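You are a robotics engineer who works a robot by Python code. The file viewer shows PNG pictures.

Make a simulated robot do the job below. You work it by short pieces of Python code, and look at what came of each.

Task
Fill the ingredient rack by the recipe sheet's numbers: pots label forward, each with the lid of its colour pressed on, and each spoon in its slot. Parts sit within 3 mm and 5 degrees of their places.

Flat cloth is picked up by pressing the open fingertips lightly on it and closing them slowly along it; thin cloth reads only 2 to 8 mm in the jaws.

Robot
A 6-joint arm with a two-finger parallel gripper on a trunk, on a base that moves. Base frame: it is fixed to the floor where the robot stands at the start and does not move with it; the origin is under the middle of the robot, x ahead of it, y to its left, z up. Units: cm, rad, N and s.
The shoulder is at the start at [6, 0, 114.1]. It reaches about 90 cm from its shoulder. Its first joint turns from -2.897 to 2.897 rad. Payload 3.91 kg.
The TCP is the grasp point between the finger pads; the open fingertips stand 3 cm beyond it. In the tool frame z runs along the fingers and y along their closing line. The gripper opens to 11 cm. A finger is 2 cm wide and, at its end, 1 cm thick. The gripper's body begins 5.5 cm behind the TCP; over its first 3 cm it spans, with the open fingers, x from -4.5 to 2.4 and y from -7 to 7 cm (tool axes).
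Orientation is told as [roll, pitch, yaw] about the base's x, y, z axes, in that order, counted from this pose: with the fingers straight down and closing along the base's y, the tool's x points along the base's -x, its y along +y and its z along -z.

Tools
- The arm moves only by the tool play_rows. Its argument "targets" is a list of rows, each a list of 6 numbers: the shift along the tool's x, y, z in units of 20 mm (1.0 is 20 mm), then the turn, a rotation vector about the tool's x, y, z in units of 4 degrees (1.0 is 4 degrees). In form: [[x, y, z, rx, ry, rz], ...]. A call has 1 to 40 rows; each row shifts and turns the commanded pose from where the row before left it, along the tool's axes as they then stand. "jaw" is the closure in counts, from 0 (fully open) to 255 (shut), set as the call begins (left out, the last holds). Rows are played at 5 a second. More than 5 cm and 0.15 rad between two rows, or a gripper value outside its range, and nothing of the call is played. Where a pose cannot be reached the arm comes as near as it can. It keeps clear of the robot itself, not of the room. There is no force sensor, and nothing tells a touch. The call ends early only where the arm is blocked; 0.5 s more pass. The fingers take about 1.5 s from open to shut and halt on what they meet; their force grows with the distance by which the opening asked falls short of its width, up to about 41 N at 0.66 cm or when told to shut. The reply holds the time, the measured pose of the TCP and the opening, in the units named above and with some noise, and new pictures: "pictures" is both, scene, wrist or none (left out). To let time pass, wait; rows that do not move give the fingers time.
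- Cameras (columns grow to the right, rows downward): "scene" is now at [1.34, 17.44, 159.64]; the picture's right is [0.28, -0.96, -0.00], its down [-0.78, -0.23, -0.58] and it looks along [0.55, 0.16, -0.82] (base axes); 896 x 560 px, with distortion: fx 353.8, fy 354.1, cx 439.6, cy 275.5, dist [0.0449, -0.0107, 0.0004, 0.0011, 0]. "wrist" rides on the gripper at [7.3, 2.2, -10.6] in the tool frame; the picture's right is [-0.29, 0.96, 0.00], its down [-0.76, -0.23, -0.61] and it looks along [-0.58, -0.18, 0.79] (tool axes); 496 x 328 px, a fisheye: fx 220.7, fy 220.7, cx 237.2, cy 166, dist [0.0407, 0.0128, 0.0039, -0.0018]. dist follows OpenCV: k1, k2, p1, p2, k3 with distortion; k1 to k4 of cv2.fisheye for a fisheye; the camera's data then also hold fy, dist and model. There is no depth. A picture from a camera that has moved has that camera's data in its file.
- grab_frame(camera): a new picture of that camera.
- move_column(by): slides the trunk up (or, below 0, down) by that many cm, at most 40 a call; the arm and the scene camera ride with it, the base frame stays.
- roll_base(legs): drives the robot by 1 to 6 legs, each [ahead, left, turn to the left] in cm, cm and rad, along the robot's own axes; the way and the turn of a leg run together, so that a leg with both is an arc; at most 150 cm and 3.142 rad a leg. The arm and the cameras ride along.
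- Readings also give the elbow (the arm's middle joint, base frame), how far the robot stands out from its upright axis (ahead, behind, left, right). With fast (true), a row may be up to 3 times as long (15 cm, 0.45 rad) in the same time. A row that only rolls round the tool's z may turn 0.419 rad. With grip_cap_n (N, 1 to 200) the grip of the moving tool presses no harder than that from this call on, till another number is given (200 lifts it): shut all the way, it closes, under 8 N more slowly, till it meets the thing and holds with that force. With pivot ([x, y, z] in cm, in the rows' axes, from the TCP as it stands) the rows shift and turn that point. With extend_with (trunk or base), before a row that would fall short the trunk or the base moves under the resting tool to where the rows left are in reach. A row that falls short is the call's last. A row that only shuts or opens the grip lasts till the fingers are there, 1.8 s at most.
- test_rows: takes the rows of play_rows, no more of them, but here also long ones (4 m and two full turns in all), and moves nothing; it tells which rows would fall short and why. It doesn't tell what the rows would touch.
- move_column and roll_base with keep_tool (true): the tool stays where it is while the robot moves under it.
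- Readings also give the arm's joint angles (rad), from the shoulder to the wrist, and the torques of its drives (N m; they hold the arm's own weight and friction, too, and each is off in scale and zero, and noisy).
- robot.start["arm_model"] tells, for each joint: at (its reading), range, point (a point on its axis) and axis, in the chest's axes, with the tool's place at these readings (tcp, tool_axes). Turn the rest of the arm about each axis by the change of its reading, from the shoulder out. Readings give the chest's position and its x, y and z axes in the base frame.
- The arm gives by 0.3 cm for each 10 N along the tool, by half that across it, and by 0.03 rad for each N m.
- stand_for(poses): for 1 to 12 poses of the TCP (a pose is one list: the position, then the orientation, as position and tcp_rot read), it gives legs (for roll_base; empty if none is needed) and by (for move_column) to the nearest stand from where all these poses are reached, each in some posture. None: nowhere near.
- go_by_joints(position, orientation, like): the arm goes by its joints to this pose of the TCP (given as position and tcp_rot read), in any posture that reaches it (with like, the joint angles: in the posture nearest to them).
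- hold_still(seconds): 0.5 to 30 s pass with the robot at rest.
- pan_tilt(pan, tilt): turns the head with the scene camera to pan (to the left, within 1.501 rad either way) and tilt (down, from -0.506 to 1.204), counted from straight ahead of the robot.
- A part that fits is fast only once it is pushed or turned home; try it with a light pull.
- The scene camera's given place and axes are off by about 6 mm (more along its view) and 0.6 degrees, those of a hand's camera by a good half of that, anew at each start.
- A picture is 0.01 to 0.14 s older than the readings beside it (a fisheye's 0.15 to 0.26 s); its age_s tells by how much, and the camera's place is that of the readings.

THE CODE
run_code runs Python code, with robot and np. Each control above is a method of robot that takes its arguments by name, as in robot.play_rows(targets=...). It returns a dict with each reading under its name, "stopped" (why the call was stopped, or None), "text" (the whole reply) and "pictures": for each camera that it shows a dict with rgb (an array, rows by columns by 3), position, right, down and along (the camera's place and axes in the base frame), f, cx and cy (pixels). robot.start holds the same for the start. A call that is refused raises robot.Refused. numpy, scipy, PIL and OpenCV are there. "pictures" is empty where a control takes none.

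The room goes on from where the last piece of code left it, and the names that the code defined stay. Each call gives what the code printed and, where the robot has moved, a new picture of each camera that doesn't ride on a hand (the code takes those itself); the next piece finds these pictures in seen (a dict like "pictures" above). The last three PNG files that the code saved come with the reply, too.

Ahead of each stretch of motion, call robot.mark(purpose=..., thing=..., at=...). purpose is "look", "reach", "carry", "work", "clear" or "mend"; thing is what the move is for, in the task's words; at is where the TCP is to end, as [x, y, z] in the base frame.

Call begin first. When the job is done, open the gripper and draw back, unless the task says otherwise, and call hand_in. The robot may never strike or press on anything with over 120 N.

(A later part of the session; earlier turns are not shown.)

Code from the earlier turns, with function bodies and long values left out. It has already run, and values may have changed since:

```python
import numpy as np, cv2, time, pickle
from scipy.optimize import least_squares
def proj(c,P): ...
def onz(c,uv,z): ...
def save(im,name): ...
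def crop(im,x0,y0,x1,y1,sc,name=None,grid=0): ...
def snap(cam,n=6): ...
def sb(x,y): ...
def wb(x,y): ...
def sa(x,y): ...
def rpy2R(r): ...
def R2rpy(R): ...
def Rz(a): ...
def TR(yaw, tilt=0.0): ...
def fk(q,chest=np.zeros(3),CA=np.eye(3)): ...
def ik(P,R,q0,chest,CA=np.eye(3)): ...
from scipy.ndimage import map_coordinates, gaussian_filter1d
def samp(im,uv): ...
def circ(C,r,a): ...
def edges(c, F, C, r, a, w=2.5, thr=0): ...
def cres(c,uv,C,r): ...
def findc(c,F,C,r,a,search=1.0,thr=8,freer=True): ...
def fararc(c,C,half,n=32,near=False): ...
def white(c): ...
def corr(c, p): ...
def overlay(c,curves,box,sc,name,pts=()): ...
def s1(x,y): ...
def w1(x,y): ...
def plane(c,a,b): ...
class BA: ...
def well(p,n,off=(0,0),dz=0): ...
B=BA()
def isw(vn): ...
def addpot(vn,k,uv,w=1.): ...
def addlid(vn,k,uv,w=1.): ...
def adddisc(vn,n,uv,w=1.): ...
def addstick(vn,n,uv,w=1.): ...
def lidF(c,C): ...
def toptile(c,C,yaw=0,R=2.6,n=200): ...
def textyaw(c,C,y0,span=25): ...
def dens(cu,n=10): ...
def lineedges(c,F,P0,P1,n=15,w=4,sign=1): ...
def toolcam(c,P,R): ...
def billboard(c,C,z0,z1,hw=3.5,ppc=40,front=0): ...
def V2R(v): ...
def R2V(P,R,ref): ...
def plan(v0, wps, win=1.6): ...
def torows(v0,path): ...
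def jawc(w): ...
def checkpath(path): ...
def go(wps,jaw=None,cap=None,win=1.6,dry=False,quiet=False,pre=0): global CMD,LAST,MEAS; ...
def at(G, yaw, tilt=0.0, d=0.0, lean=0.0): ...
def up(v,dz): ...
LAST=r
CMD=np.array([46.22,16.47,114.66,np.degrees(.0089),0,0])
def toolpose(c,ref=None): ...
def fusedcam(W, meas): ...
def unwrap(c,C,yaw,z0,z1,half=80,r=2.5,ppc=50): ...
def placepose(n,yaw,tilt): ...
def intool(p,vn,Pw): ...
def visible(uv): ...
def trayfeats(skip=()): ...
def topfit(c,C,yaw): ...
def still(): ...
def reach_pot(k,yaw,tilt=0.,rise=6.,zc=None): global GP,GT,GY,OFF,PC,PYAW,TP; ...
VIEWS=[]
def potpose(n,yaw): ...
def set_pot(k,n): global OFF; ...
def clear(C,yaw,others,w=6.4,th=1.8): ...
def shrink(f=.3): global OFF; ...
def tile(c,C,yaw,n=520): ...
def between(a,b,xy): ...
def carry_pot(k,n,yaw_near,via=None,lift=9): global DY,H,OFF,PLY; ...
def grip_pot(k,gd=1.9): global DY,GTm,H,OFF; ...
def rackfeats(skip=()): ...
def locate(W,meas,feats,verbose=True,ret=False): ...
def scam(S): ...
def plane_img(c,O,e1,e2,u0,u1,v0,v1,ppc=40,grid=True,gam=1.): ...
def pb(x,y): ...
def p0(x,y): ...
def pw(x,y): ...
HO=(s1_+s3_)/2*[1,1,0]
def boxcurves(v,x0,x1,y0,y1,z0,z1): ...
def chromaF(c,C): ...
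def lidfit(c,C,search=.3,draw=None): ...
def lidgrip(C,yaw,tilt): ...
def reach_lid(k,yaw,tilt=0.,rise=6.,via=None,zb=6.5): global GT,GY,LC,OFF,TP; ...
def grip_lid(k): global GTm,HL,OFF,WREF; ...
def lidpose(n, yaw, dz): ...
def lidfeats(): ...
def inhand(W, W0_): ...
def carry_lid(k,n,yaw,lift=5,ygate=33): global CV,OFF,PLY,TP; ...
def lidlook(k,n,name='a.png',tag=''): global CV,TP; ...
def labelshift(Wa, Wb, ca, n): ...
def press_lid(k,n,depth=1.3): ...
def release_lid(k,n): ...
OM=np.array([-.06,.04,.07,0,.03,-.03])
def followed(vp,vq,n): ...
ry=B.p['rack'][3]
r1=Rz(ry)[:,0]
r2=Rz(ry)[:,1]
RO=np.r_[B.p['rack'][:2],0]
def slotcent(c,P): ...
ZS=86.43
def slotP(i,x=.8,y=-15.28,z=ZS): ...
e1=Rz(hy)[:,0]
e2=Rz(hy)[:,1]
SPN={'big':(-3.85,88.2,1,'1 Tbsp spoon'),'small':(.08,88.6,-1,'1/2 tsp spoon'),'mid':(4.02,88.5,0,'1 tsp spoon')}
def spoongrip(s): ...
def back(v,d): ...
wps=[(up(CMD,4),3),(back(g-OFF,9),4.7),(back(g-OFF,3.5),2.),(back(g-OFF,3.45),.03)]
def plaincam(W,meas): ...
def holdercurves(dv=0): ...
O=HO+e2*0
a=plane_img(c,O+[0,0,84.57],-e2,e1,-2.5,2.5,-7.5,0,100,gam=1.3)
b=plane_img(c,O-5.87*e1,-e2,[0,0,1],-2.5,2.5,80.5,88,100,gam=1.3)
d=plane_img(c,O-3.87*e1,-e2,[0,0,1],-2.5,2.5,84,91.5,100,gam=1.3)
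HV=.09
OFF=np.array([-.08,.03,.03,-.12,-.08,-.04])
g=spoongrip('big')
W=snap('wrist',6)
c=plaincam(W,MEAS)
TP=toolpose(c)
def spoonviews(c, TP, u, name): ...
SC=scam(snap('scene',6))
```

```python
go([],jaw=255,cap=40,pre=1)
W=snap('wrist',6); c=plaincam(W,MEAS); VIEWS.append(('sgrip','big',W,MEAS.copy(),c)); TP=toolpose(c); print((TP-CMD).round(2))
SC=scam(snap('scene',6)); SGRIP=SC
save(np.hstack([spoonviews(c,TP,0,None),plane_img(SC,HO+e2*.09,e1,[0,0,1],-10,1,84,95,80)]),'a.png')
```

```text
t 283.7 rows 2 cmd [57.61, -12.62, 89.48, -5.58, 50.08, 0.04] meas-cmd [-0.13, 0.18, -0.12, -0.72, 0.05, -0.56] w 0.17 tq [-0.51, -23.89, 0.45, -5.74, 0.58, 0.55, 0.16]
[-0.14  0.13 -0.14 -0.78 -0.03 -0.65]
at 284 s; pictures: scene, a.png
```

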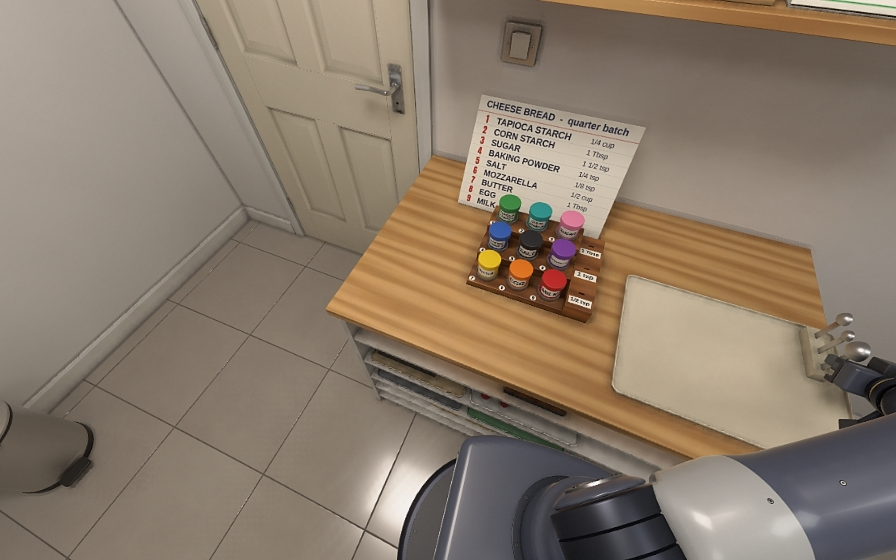

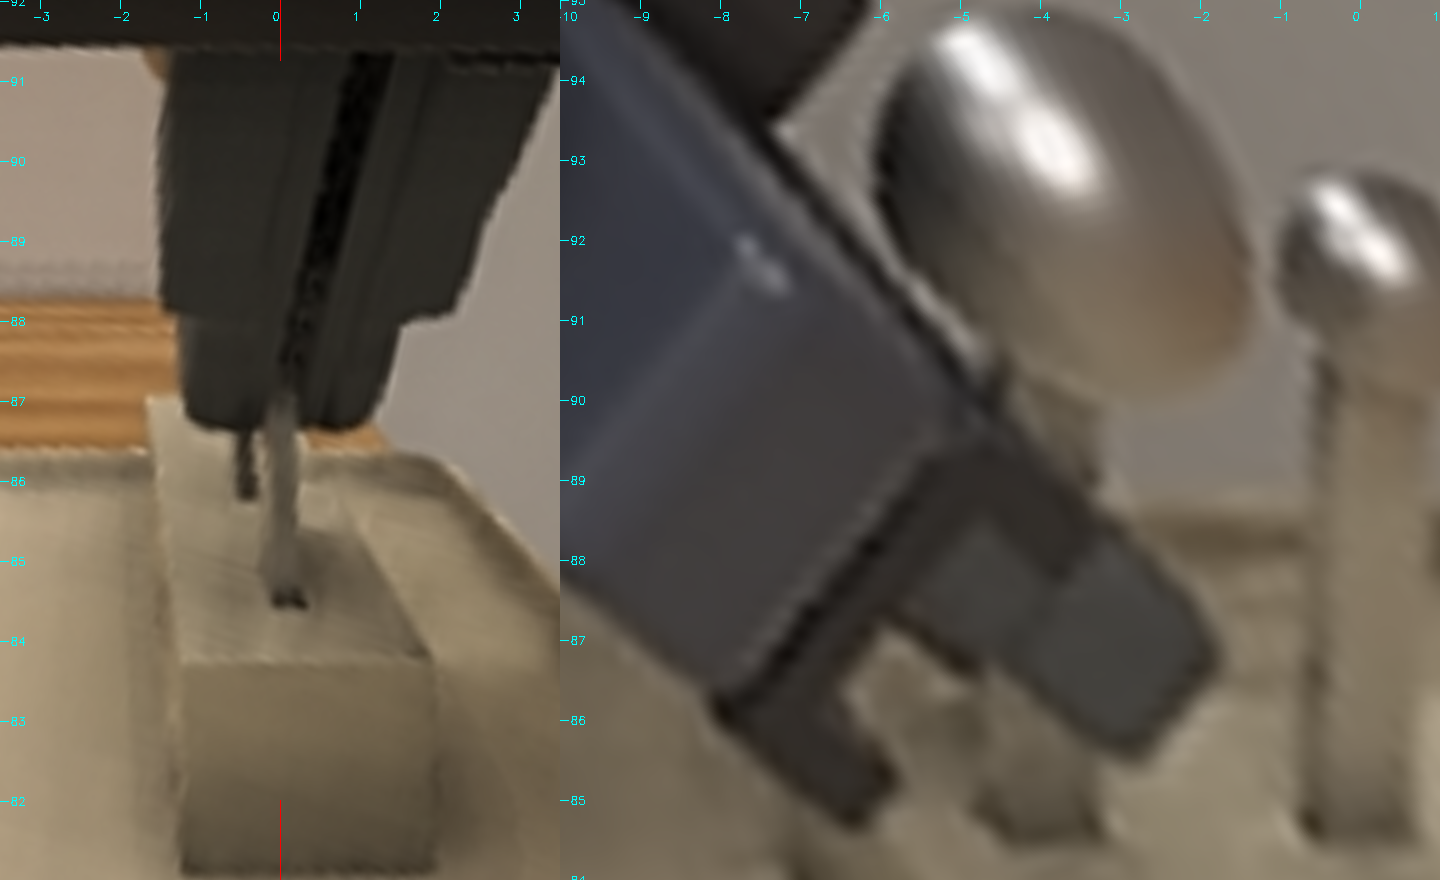

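```python
def hold_spoon(s):
    global SBt,STILT
    tp=(toolpose(VIEWS[-1][4])+toolpose(VIEWS[-2][4]))/2
    SBt=V2R(tp).T@(HO+e1*SPN[s][0]+e2*HV+[0,0,82.3]-tp[:3]); print('bottom in tool',SBt.round(2)); SBt[1]=0; STILT=tp[4]
def spoonpose(i,dz,du=0,dv=0):
    v=np.r_[0,0,0,np.degrees(ry)+90,STILT,0]; v[:3]=slotP(i)+[0,0,dz]+r2*du+r1*dv-V2R(v)@SBt; return v
hold_spoon('big'); OFF=OM.copy(); h=spoonpose(1,.5)-OFF
wps=[(up(CMD,2.6),1.),(up(CMD,7),2.5),(up(h,3),4.5),(h,1.2),(up(h,-.03),.015)]
path=go(wps,dry=True)
lo=torows(CMD,np.vstack([path,[spoonpose(1,-2)-OFF,spoonpose(1,-4)-OFF]])); print(robot.test_rows(targets=lo)['text'])
```

```text
bottom in tool [ 4.32 -0.13  5.78]
22 rows; ik err 0.0 qmin [ 0.31  1.13  0.    0.32  0.85  0.68 -1.99] qmax [ 1.02  1.52  0.    1.1   1.29  1.56 -1.8 ]
[[ 57.6 -12.6  89.8  -5.6  50.1   0. ]
 [ 57.6 -12.6  90.6  -5.6  50.1   0. ]
 [ 57.6 -12.6  91.7  -5.6  50.1   0. ]
 [ 57.6 -12.6  93.4  -5.6  50.1   0. ]
 [ 57.8 -12.2  95.6  -4.8  50.1   0. ]
 [ 58.9  -9.6  96.5   0.4  50.1   0. ]
 [ 60.7  -5.6  96.5   8.4  50.1   0. ]
 [ 62.4  -1.5  96.6  16.4  50.1   0. ]
 [ 64.2   2.6  96.6  24.4  50.1   0. ]
 [ 65.9   6.6  96.6  32.4  50.1   0. ]
 [ 67.7  10.7  96.7  40.4  50.1   0. ]
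 [ 69.4  14.7  96.7  48.4  50.1   0. ]
 [ 71.2  18.8  96.8  56.4  50.1   0. ]
 [ 73.   22.8  96.8  64.4  50.    0. ]
 [ 74.7  26.9  96.8  72.4  50.    0. ]
 [ 76.4  30.9  96.8  80.3  50.    0. ]
 [ 77.4  33.1  96.3  84.8  50.    0. ]
 [ 77.5  33.4  95.2  85.2  50.    0. ]
 [ 77.5  33.4  94.2  85.2  50.    0. ]
 [ 77.5  33.4  93.9  85.2  50.    0. ]
 [ 77.5  33.4  93.9  85.2  50.    0. ]
 [ 77.5  33.4  93.9  85.2  50.    0. ]]
every row is in reach
every row is in reach
at 284 s; pictures: scene
```

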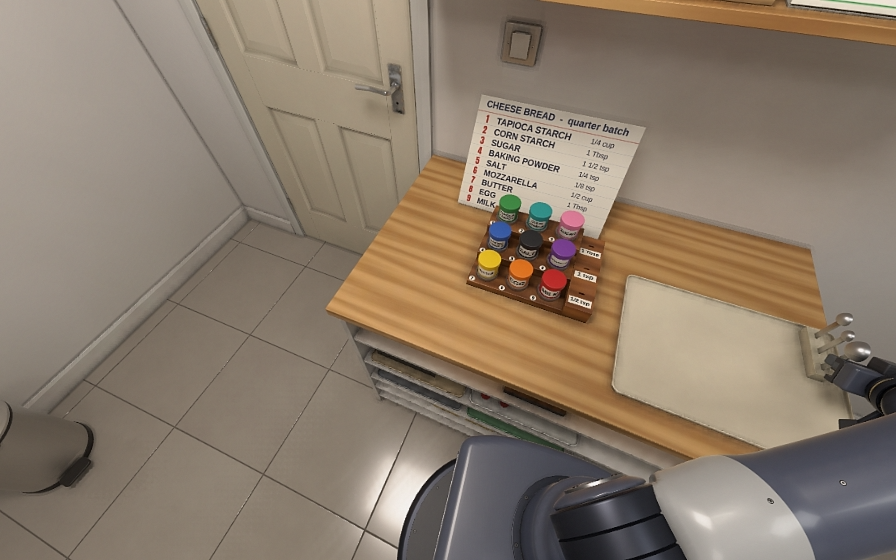

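```python
robot.mark(purpose='carry',thing='1 Tbsp spoon to its slot',at=spoonpose(1,-3)[:3].round(1).tolist())
go(wps)
def handlebox(tp,h=4):
    R=V2R(tp); Bp=tp[:3]+R@SBt; Rs=R@TR(0,STILT).T; f1,f2,f3=Rs.T
    cs=[np.array([Bp+f1*a+f2*b for a,b in[(-.6,.125),(.6,.125),(.6,-.125),(-.6,-.125),(-.6,.125)]])]
    return cs+[np.array([Bp+f1*a+f2*b,Bp+f1*a+f2*b+f3*h]) for a in(-.6,.6) for b in(-.125,.125)]
def slotbox(i): return [np.array([slotP(i)+r2*a+r1*b for a,b in[(-.675,.225),(.675,.225),(.675,-.225),(-.675,-.225),(-.675,.225)]])]
def spoonlook(s,tag):
    global TP,c,SC
    i=SPN[s][2]; W=snap('wrist',8); c=plaincam(W,MEAS); VIEWS.append((tag,s,W,MEAS.copy(),c)); TP=toolpose(c); SC=scam(snap('scene',8)); SCS.append((tag,s,SC))
    d=TP[:3]+V2R(TP)@SBt-slotP(i); print('TP-CMD',(TP-CMD).round(2),'bottom-slot (thick,wide,z)',np.round([d@r1,d@r2,d[2]],2))
    crop(W['rgb'],0,0,496,260,2.6,'a.png',20)
    m=proj(c,slotP(i)).astype(int); box=(m[0]-25,m[1]-20,m[0]+25,m[1]+40); m=proj(SC,slotP(i)).astype(int); box2=(m[0]-12,m[1]-22,m[0]+13,m[1]+8)
    save(np.hstack([crop(W['rgb'],*box,10,None,10),overlay(c,handlebox(TP)+slotbox(i),box,10,None),crop(SC['rgb'],*box2,20,None,5)]),'b.png')
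SCS=[]
spoonlook('big','sover')
```

```text
t 288.2 rows 22 cmd [77.52, 33.35, 93.85, 85.21, 50.04, 0.03] meas-cmd [-0.12, 0.12, 0.02, 0.11, 0.15, 0.43] w 0.18 tq [-0.08, -26.88, 0.4, -7.14, 0.87, 0.36, 0.15]
TP-CMD [-0.11  0.04  0.04  0.16  0.18  0.32] bottom-slot (thick,wide,z) [-0.02  0.01  0.44]
at 288 s; pictures: scene, a.png, b.png
```

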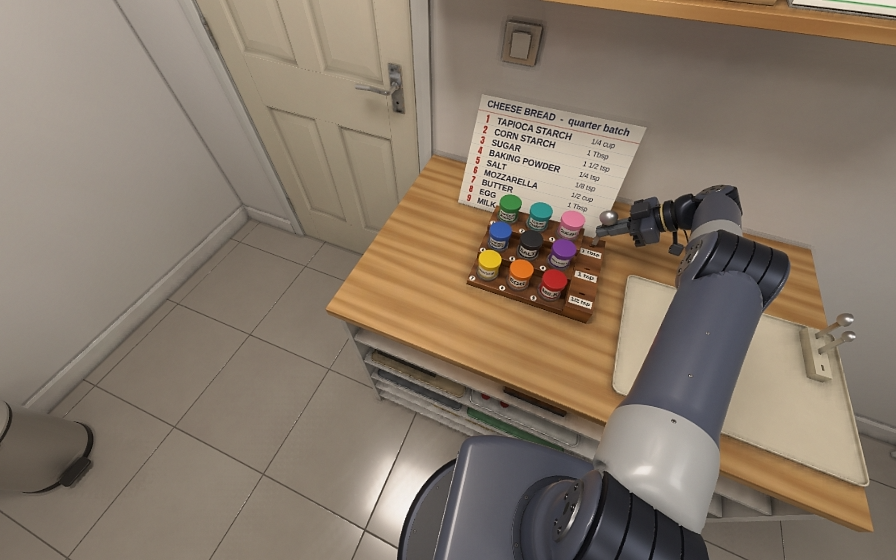

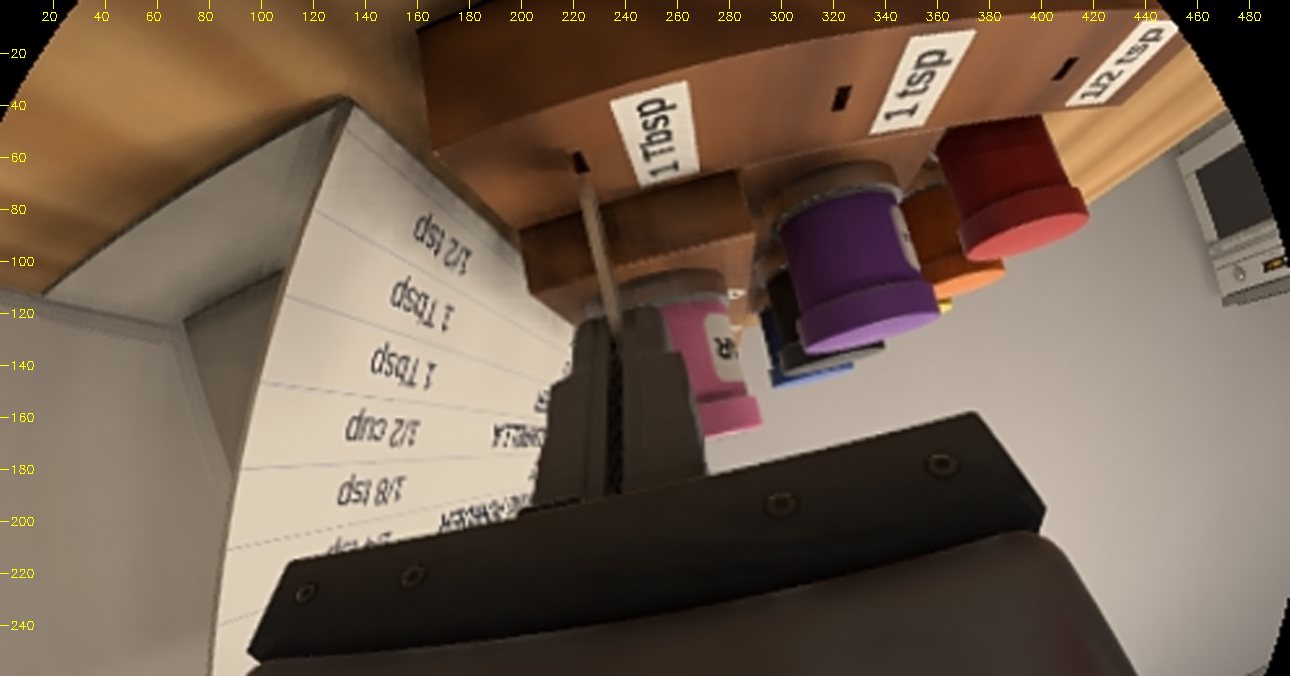

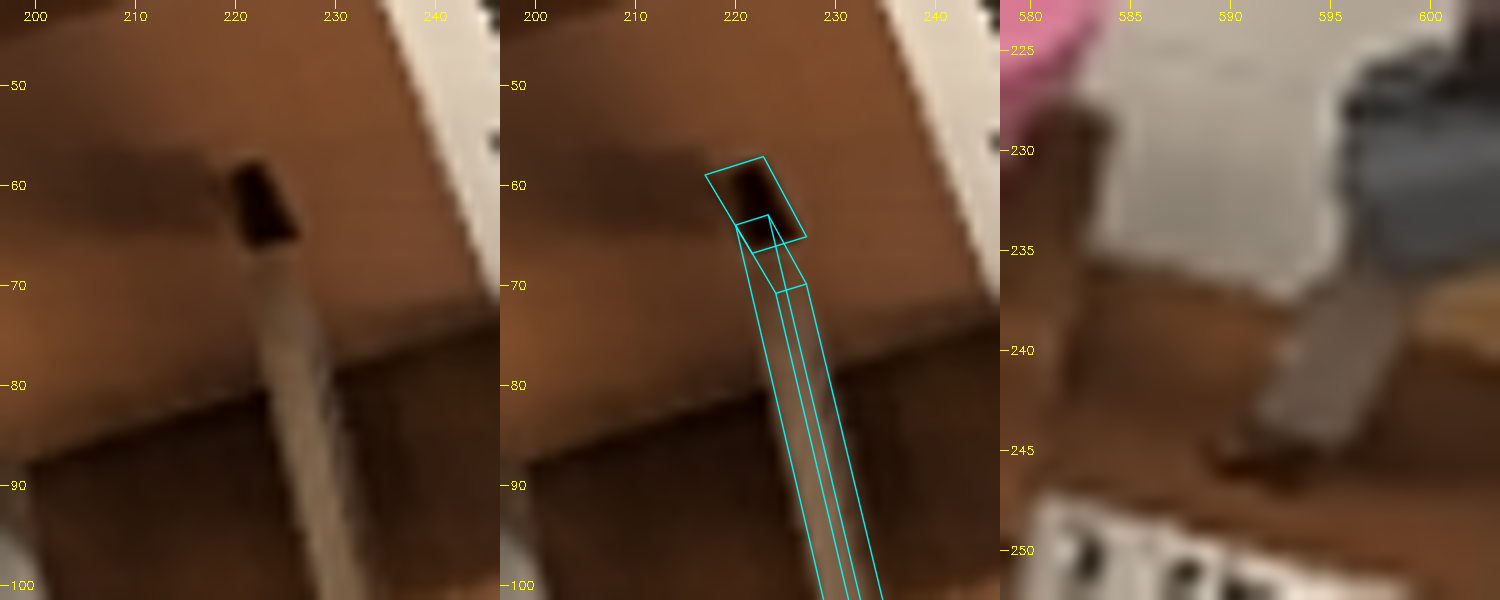

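```python
def RP(x,y,z=ZS): return RO+r1*x+r2*y+[0,0,z]
def rectedges(c,F,i,p,w=3):
    # p: x0,x1,y0,y1 of the label in the rack's axes; gives edge pixels for each side
    x0,x1,y0,y1=p; out=[]
    for side,(a,b,inw) in enumerate([((x0,y0+.3),(x0,y1-.3),r1),((x1,y0+.3),(x1,y1-.3),-r1),((x0+.3,y0),(x1-.3,y0),r2),((x0+.3,y1),(x1-.3,y1),-r2)]):
        P=np.linspace(RP(a[0]+8*i,a[1]),RP(b[0]+8*i,b[1]),12 if side<2 else 6); uv=proj(c,P); ok=visible(uv)
        if ok.sum()<3: continue
        P=P[ok]; uv=uv[ok]; t=proj(c,P+.001*(r2 if side<2 else r1))-uv; nn=np.stack([t[:,1],-t[:,0]],-1); nn/=np.linalg.norm(nn,axis=1)[:,None]
        nn*=np.sign(((proj(c,P+inw*.01)-uv)*nn).sum(1))[:,None]
        s=np.arange(-w-1,w+1.01,.1); v=samp(F,uv[:,None]+nn[:,None]*s[None,:,None]); g=gaussian_filter1d(v,4,axis=1,order=1,mode='nearest')[:,10:-10]*10
        # first strong rise from outside
        ks=[]
        for gi in g:
            pk=[j for j in range(1,len(gi)-1) if gi[j]>=gi[j-1] and gi[j]>gi[j+1] and gi[j]>max(18,.5*gi.max())]; ks.append(pk[0] if pk else -1)
        ks=np.array(ks); m=ks>=0
        if m.sum()>=3: out.append((side,(uv+nn*s[10:-10][ks][:,None])[m]))
    return out
LP=[-2.9,-1.1,-17.75,-12.8]
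acc={0:[],1:[],2:[],3:[]}; wsave=LAST['gripper_width']; LAST['gripper_width']=5.5
tl=[]
for v in VIEWS:
    if v[0] in('over','set','lover','lset','lpress') and v[1] in('black','purple','pink','teal','red'):
        for i in(-1,0,1):
            P=RP(-2+8*i,-15.3); uv=proj(v[4],np.array([RP(x+8*i,y) for x in LP[:2] for y in LP[2:]]))
            if visible(uv).all() and np.linalg.norm(P-v[4]['position'])<24: tl.append((v,i))
print([(t[0][0],t[0][1],t[1]) for t in tl])
ims=[plane_img(v[4],RP(8*i,0),-r2,r1,11.5,19,-4,1.8,48) for v,i in tl][:12]; ims+=[np.zeros_like(ims[0])]*((-len(ims))%4)
save(np.vstack([np.hstack(ims[j:j+4]) for j in range(0,len(ims),4)]),'a.png'); LAST['gripper_width']=wsave
save(plane_img(c,RP(0,0),r1,r2,-12.5,12.5,-19.5,-11,60),'b.png')
```

```text
[('set', 'pink', 0), ('over', 'black', 0), ('set', 'black', 0), ('over', 'purple', -1), ('set', 'purple', -1), ('over', 'red', 0), ('set', 'red', 0), ('lpress', 'pink', 0), ('lpress', 'pink', 1), ('lset', 'pink', 0), ('lset', 'pink', 1), ('lover', 'purple', -1), ('lover', 'purple', 0), ('lpress', 'purple', -1), ('lpress', 'purple', 0), ('lset', 'purple', -1), ('lset', 'purple', 0), ('lover', 'red', -1), ('lpress', 'red', -1), ('lset', 'red', -1)]
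at 288 s; pictures: a.png, b.png
```

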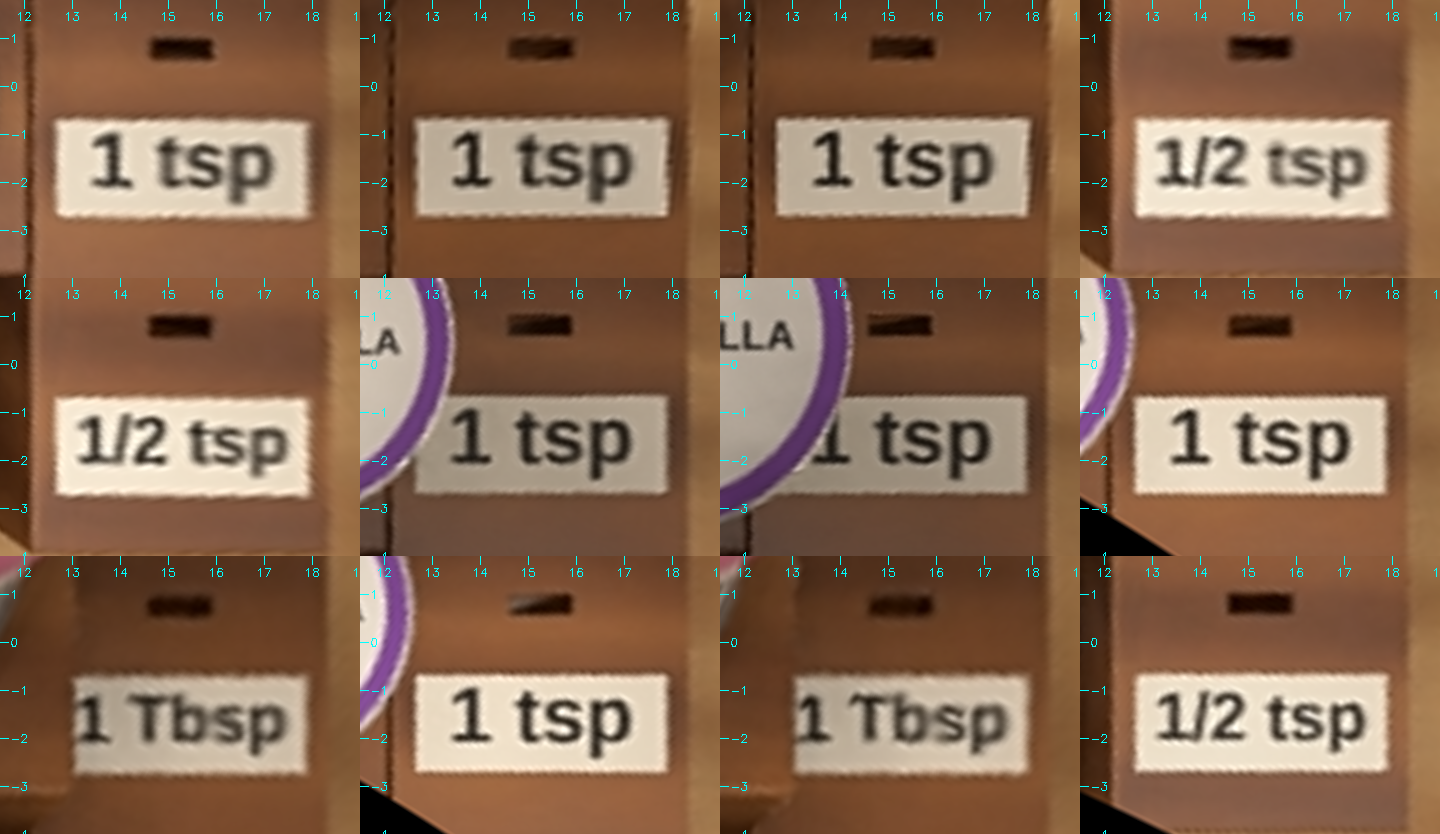

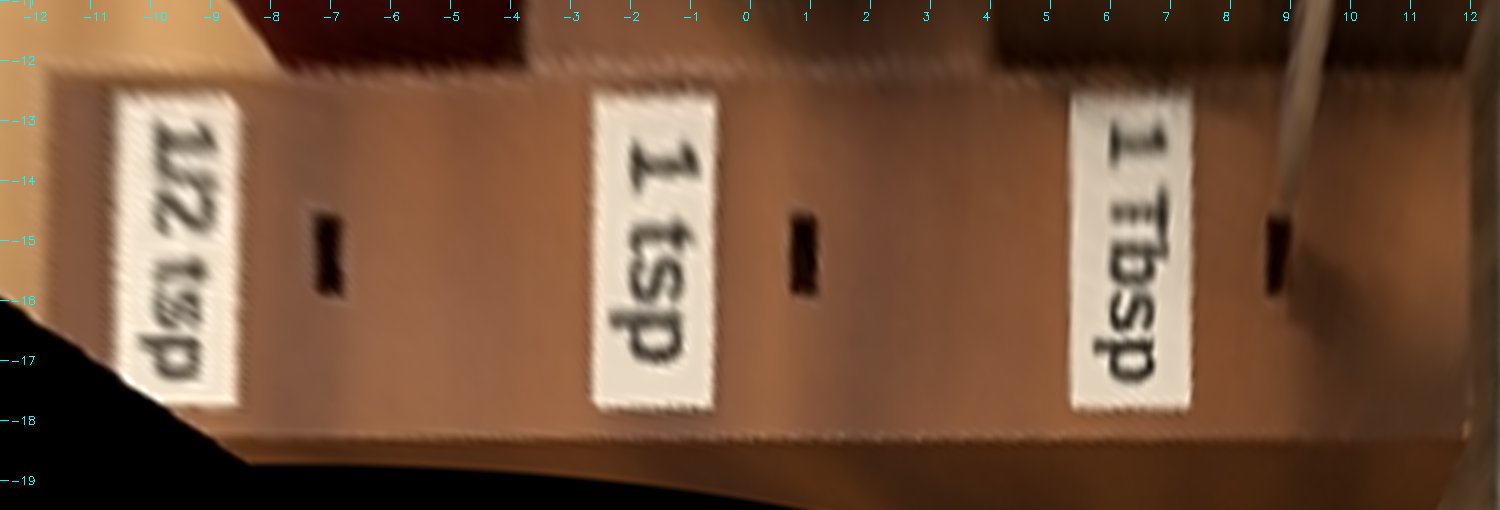

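```python
LP=[-2.68,-.68,-17.88,-12.66]; LZ=.035
def sidelocate(W,meas,empty,verbose=True):
    c0=fusedcam(W,meas); k=B.p['iw']; c0['f']*=1+k[0]; c0['fy']*=1+k[0]; c0['cx']+=k[1]; c0['cy']+=k[2]
    c=corr(c0,B.p['mw']); F=white(c); ob=[]; pts=[]
    for i in(-1,0,1):
        for side,uv in rectedges(c,F,i,LP,2.5): ob.append((i,side,uv))
    for i in empty:
        P=slotP(i)
        if visible(proj(c,np.array([P+r2*.8,P-r2*.8]))).all():
            s=slotcent(c,P)
            if s and s[2]>.38: pts.append((P,proj(c,s[0])))
    def lres(cc,i,side,uv):
        Q=onz(cc,uv,ZS+LZ); x=(Q-RO)@r1-8*i; y=(Q-RO)@r2; d=(x if side<2 else y)-LP[side]; ax=r1 if side<2 else r2; ot=r2 if side<2 else r1
        Q0=Q-d[:,None]*ax; q=proj(cc,Q0); t=proj(cc,Q0+.001*ot)-q; t/=np.linalg.norm(t,axis=1)[:,None]; e=uv-q
        return np.abs(e[:,0]*t[:,1]-e[:,1]*t[:,0])*np.sign(d)
    sd=np.r_[[.07]*3,[.0015]*3]
    def fn(x):
        cc=corr(c0,B.p['mw']+x); o=np.concatenate([lres(cc,*o)*1.5 for o in ob]+[(proj(cc,P)-uv)*5 for P,uv in pts]); return np.r_[np.sign(o)*np.sqrt(2*(np.sqrt(1+o*o)-1)),x/sd]
    s=least_squares(fn,np.zeros(6),x_scale=sd); c=corr(c0,B.p['mw']+s.x)
    if verbose: print('side locate',s.x[:3].round(2),np.degrees(s.x[3:]).round(2),[(o[0],o[1],round(float(np.median(lres(c,*o))),2)) for o in ob],[(proj(c,P)-uv).round(2).tolist() for P,uv in pts])
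    return c
c=sidelocate(VIEWS[-1][2],MEAS,(-1,0)); TP=toolpose(c); d=TP[:3]+V2R(TP)@SBt-slotP(1); print((TP-CMD).round(2),np.round([d@r1,d@r2,d[2]],3))
def twoplanes(c,SC,i):
    P=slotP(i)
    a=plane_img(c,P-r2*.6,r1,[0,0,1],-1.2,1.2,-.8,3,200,gam=.7); b=plane_img(c,P,r1,r2,-1.2,1.2,-1.4,2.4,200,gam=.7)
    s=plane_img(SC,P-r1*.1,-r2,[0,0,1],-1.6,1.6,-.8,3,200,gam=.7)
    for im,xs in((a,(-.225,.225)),(b,(-.225,.225))):
        for x in xs: X=int((x+1.2)*200); cv2.line(im,(X,0),(X,60),(0,255,0),1); cv2.line(im,(X,700),(X,760),(0,255,0),1)
    for y in(-.675,.675): Y=int((2.4-y)*200); cv2.line(b,(120,Y),(170,Y),(0,255,0),1)
    for x in(-.675,.675): X=int((x+1.6)*200); cv2.line(s,(X,0),(X,60),(0,255,0),1); cv2.line(s,(X,700),(X,760),(0,255,0),1)
    return np.hstack([a,b,s])
save(twoplanes(c,SC,1),'a.png')
save(plane_img(SC,RP(0,0),-r2,r1,11,20,-12,11,45),'b.png')
```

```text
side locate [ 0.    0.07 -0.15] [0.02 0.08 0.03] [(-1, 0, -0.08), (-1, 1, 0.17), (-1, 3, -0.02), (0, 0, -0.15), (0, 1, 0.04), (0, 2, -0.04), (0, 3, -0.08), (1, 0, -0.27), (1, 1, 0.06), (1, 2, -0.09), (1, 3, -0.03)] [[0.16, -0.11], [0.2, -0.1]]
[-0.15 -0.1   0.11  0.2   0.18  0.27] [-0.058 -0.128  0.514]
at 288 s; pictures: a.png, b.png
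```

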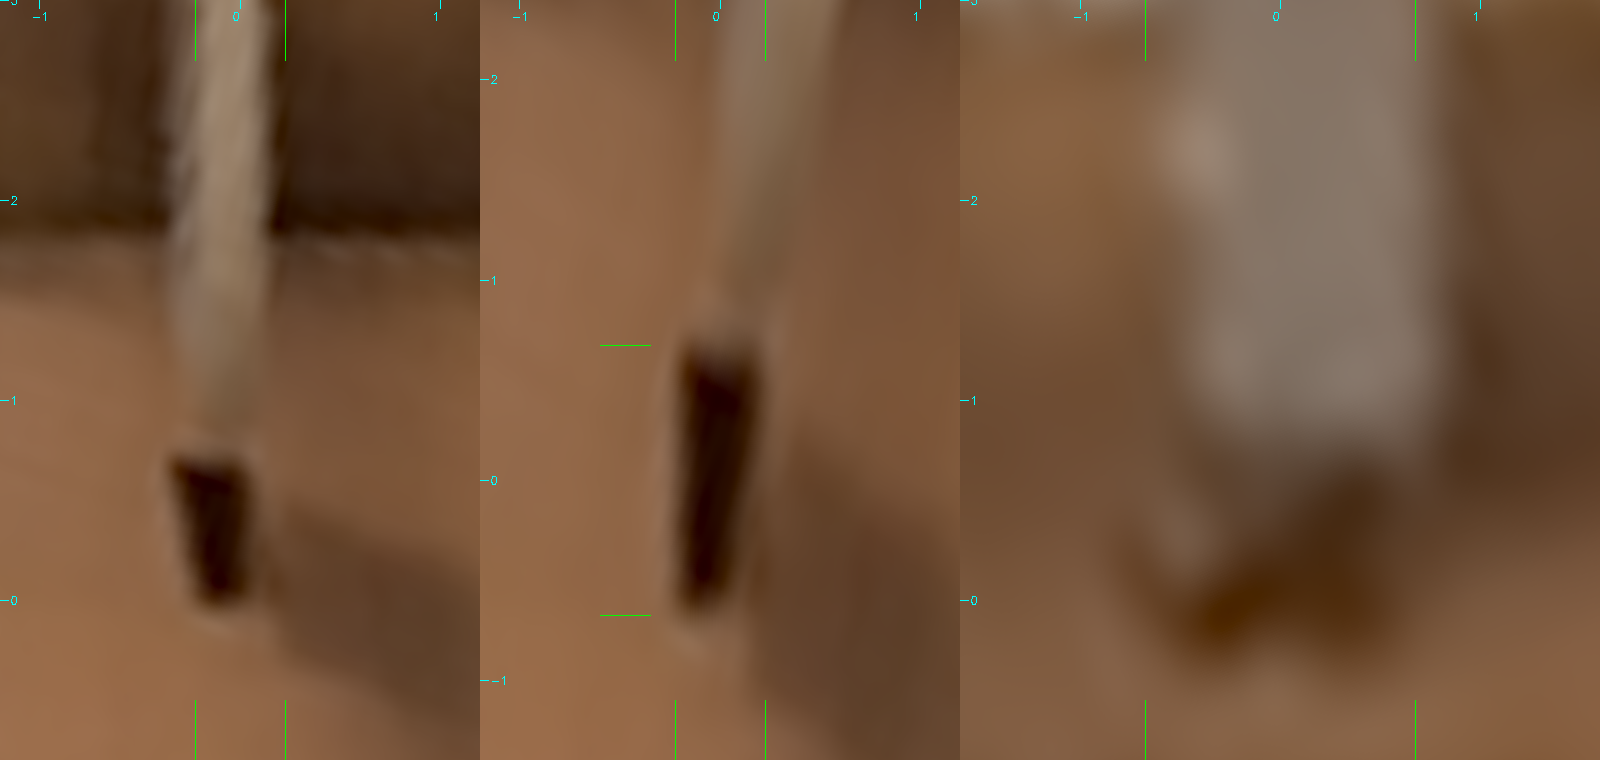

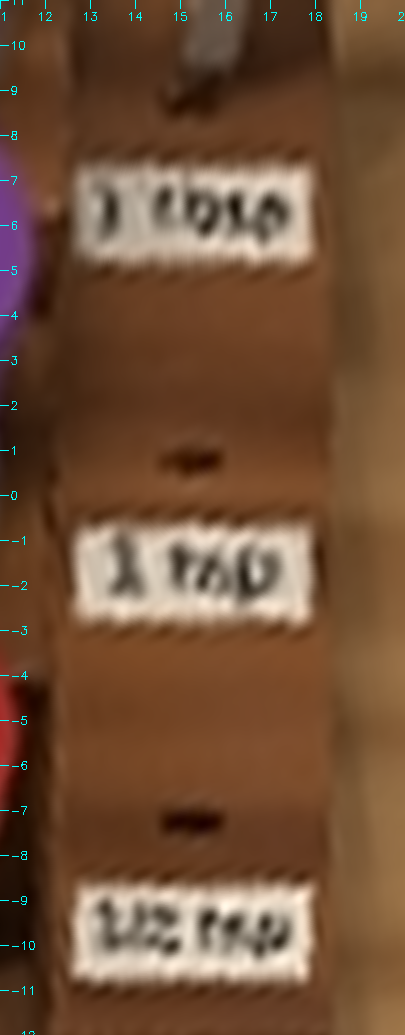

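```python
SBt=SBt+V2R(TP).T@(np.array([0,0,.24])-r2*.03); SBt[1]=0
def spoonlook(s,tag,empty):
    global TP,c,SC,DD
    i=SPN[s][2]; W=snap('wrist',8); c=sidelocate(W,MEAS,empty); VIEWS.append((tag,s,W,MEAS.copy(),c)); TP=toolpose(c); SC=scam(snap('scene',8)); SCS.append((tag,s,SC))
    d=TP[:3]+V2R(TP)@SBt-slotP(i); DD=np.array([d@r1,d@r2,d[2]]); print('TP-CMD',(TP-CMD).round(2),'bottom-slot (thick,wide,z)',DD.round(3))
    save(twoplanes(c,SC,i),'a.png')
def nudge(dt,dw,dz): return CMD+np.r_[r1*dt+r2*dw+[0,0,dz],0,0,0]
v=nudge(.04,.12,-.52)
go([(v,.3),(up(v,-.02),.01)])
spoonlook('big','smouth',(-1,0))
```

```text
t 289.5 rows 6 cmd [77.57, 33.47, 93.31, 85.21, 50.04, 0.03] meas-cmd [-0.05, 0.16, 0.07, 0.11, 0.15, 0.43] w 0.18 tq [-0.09, -26.75, 0.27, -7.21, 0.95, 0.38, 0.16]
side locate [-0.06  0.12 -0.23] [0.01 0.08 0.05] [(-1, 0, 0.01), (-1, 1, 0.18), (-1, 3, -0.03), (0, 0, -0.12), (0, 1, 0.11), (0, 2, 0.06), (0, 3, -0.11), (1, 0, -0.21), (1, 1, -0.07), (1, 2, -0.02), (1, 3, -0.03)] [[0.26, -0.13], [0.15, 0.03]]
TP-CMD [-0.06 -0.01  0.17  0.2   0.14  0.3 ] bottom-slot (thick,wide,z) [0.075 0.056 0.278]
at 290 s; pictures: scene, a.png
```

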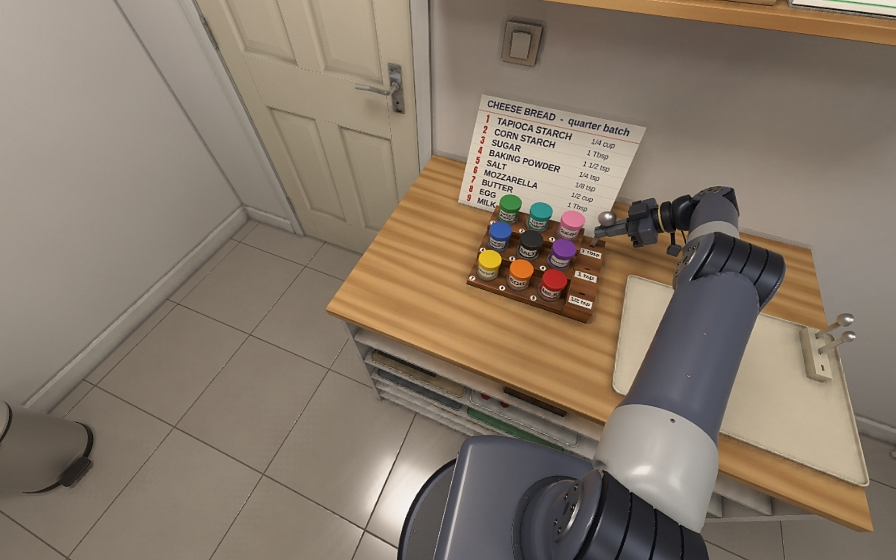

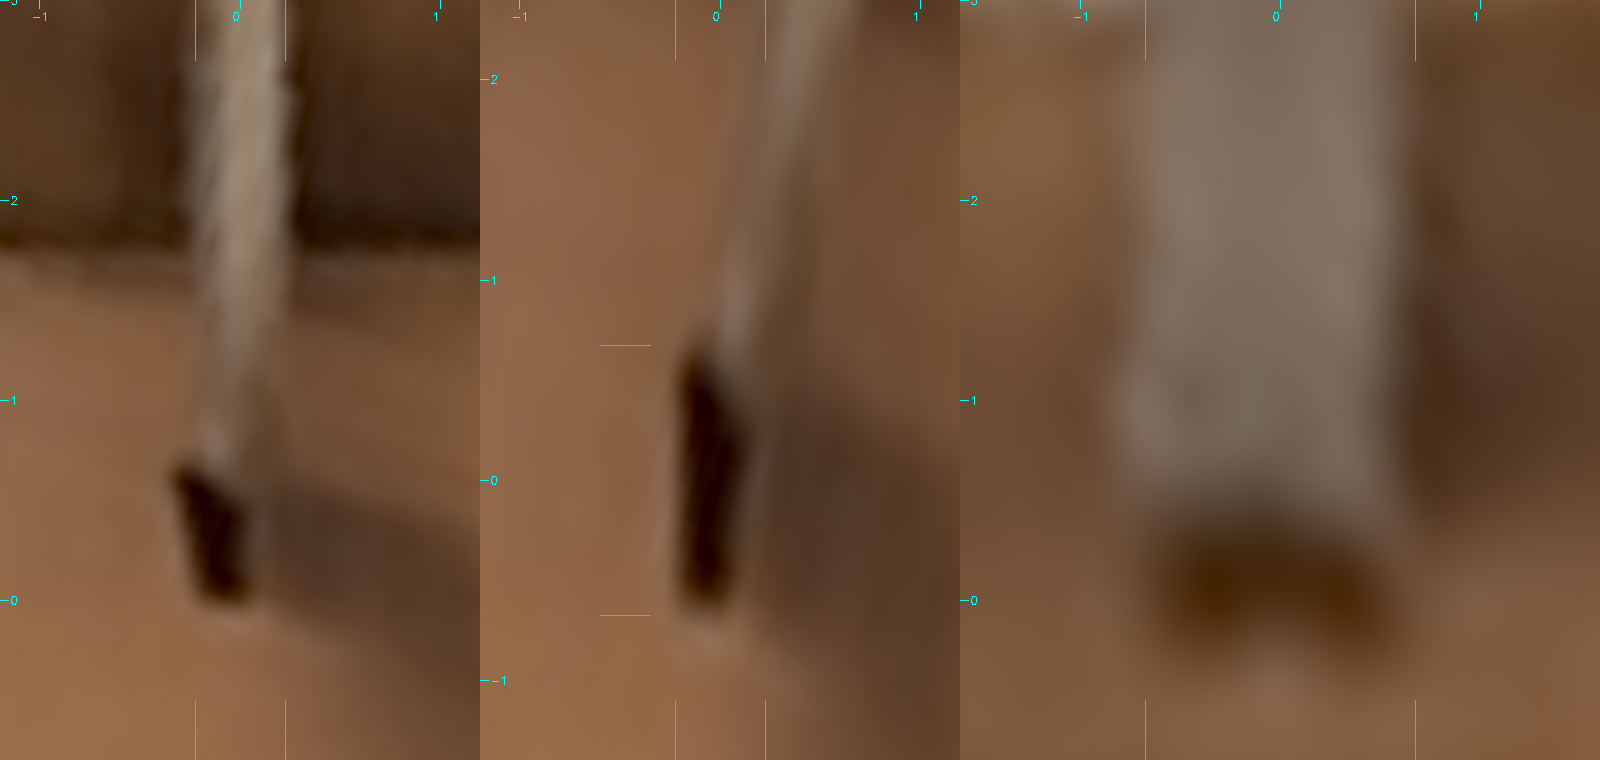

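```python
go([(nudge(-.045,-.02,-.12),.12),(nudge(-.045,-.02,-1.0),.35),(nudge(-.045,-.02,-1.02),.02)])
spoonlook('big','sin',(-1,0))
```

```text
t 291.0 rows 7 cmd [77.52, 33.45, 92.29, 85.21, 50.04, 0.03] meas-cmd [-0.09, 0.08, 0.04, 0.22, 0.15, 0.26] w 0.18 tq [0.11, -26.47, 0.3, -7.56, 1.0, 0.37, 0.12]
side locate [-0.02  0.12 -0.17] [-0.04  0.05  0.05] [(-1, 0, -0.06), (-1, 1, 0.12), (-1, 3, -0.12), (0, 0, -0.13), (0, 1, 0.1), (0, 2, 0.13), (0, 3, -0.12), (1, 0, -0.28), (1, 1, -0.04), (1, 2, -0.0), (1, 3, -0.24)] [[0.12, -0.03], [0.25, -0.17]]
TP-CMD [-0.08 -0.03  0.11  0.25  0.16  0.17] bottom-slot (thick,wide,z) [-0.006  0.018 -0.808]
at 291 s; pictures: scene, a.png
```

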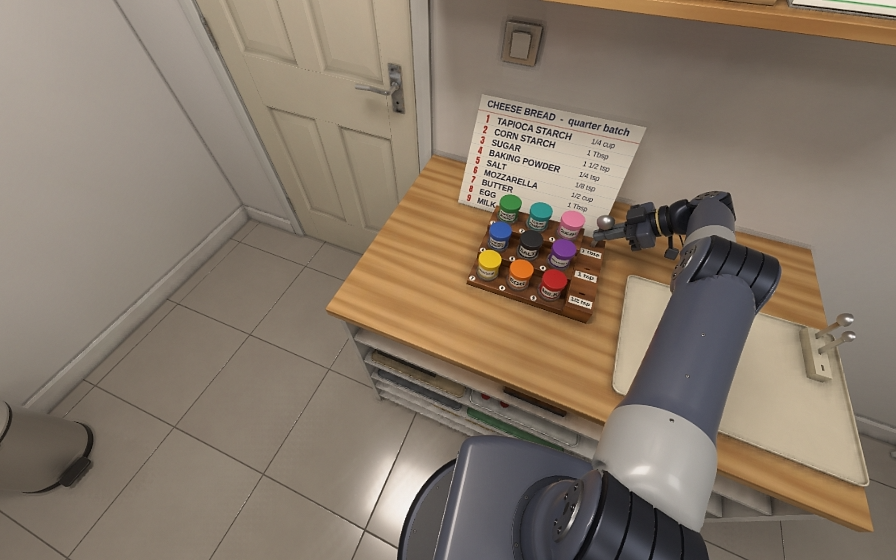

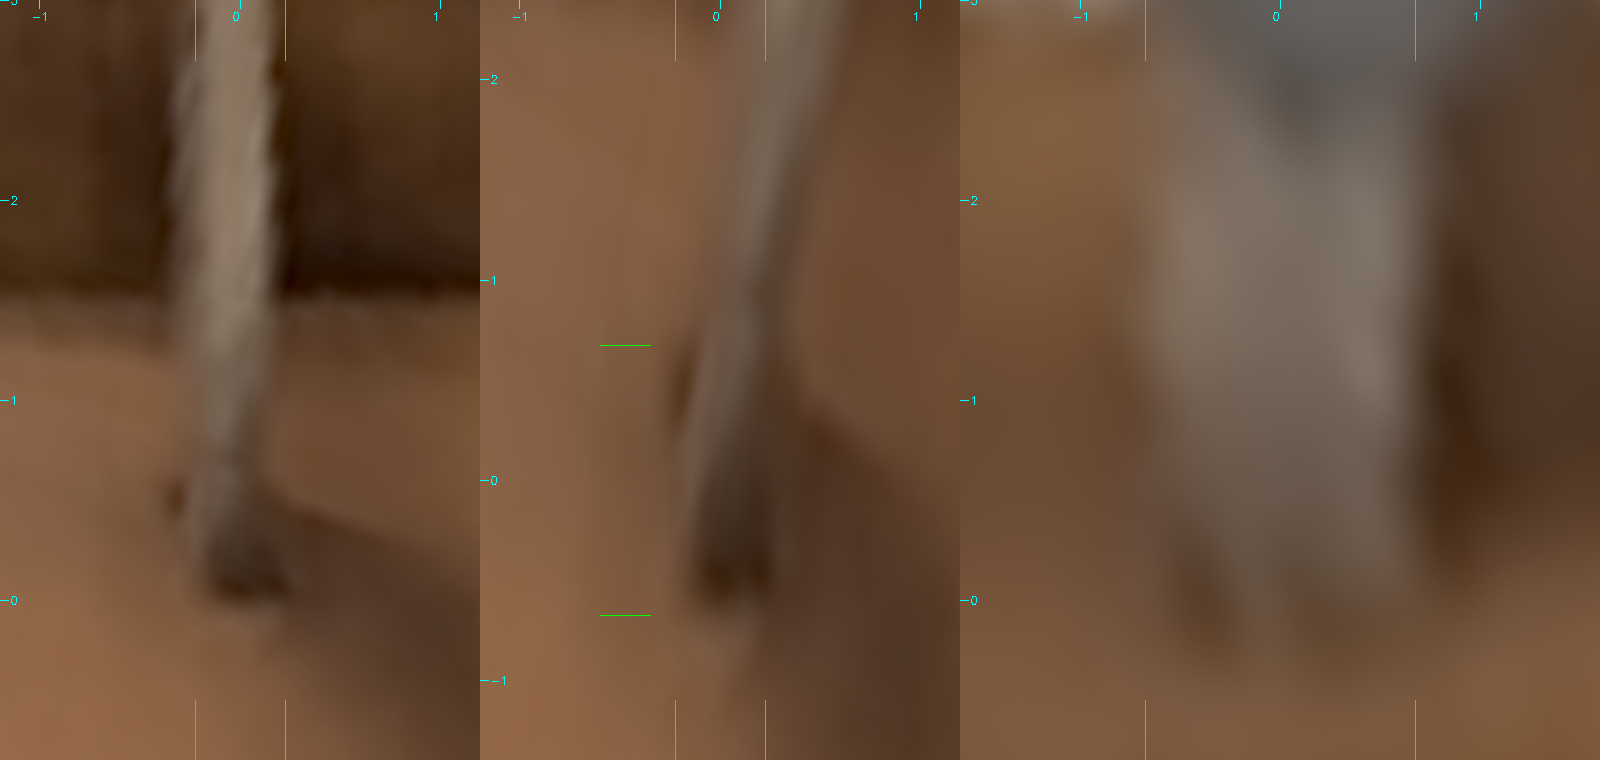

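```python
go([(nudge(0,0,-2.2),.55),(nudge(0,0,-2.22),.02)])
spoonlook('big','sdown',(-1,0))
crop(VIEWS[-1][2]['rgb'],150,40,350,200,5,'b.png')
```

```text
t 292.5 rows 7 cmd [77.52, 33.45, 90.07, 85.21, 50.04, 0.03] meas-cmd [-0.18, 0.17, 0.02, 0.39, 0.15, 0.37] w 0.18 tq [0.05, -26.62, 0.2, -7.46, 0.98, 0.41, 0.18]
side locate [-0.    0.21 -0.14] [-0.06  0.04  0.04] [(-1, 0, 0.09), (-1, 1, -2.6), (-1, 3, -0.23), (0, 0, 0.02), (0, 1, 0.22), (0, 2, -0.04), (0, 3, -0.09), (1, 0, -0.15), (1, 1, -0.14), (1, 2, -0.16), (1, 3, 0.18)] [[0.27, -0.01], [0.28, -0.04]]
TP-CMD [-0.12  0.01  0.22  0.32  0.21  0.28] bottom-slot (thick,wide,z) [-0.04   0.06  -2.911]
at 293 s; pictures: scene, a.png, b.png
```

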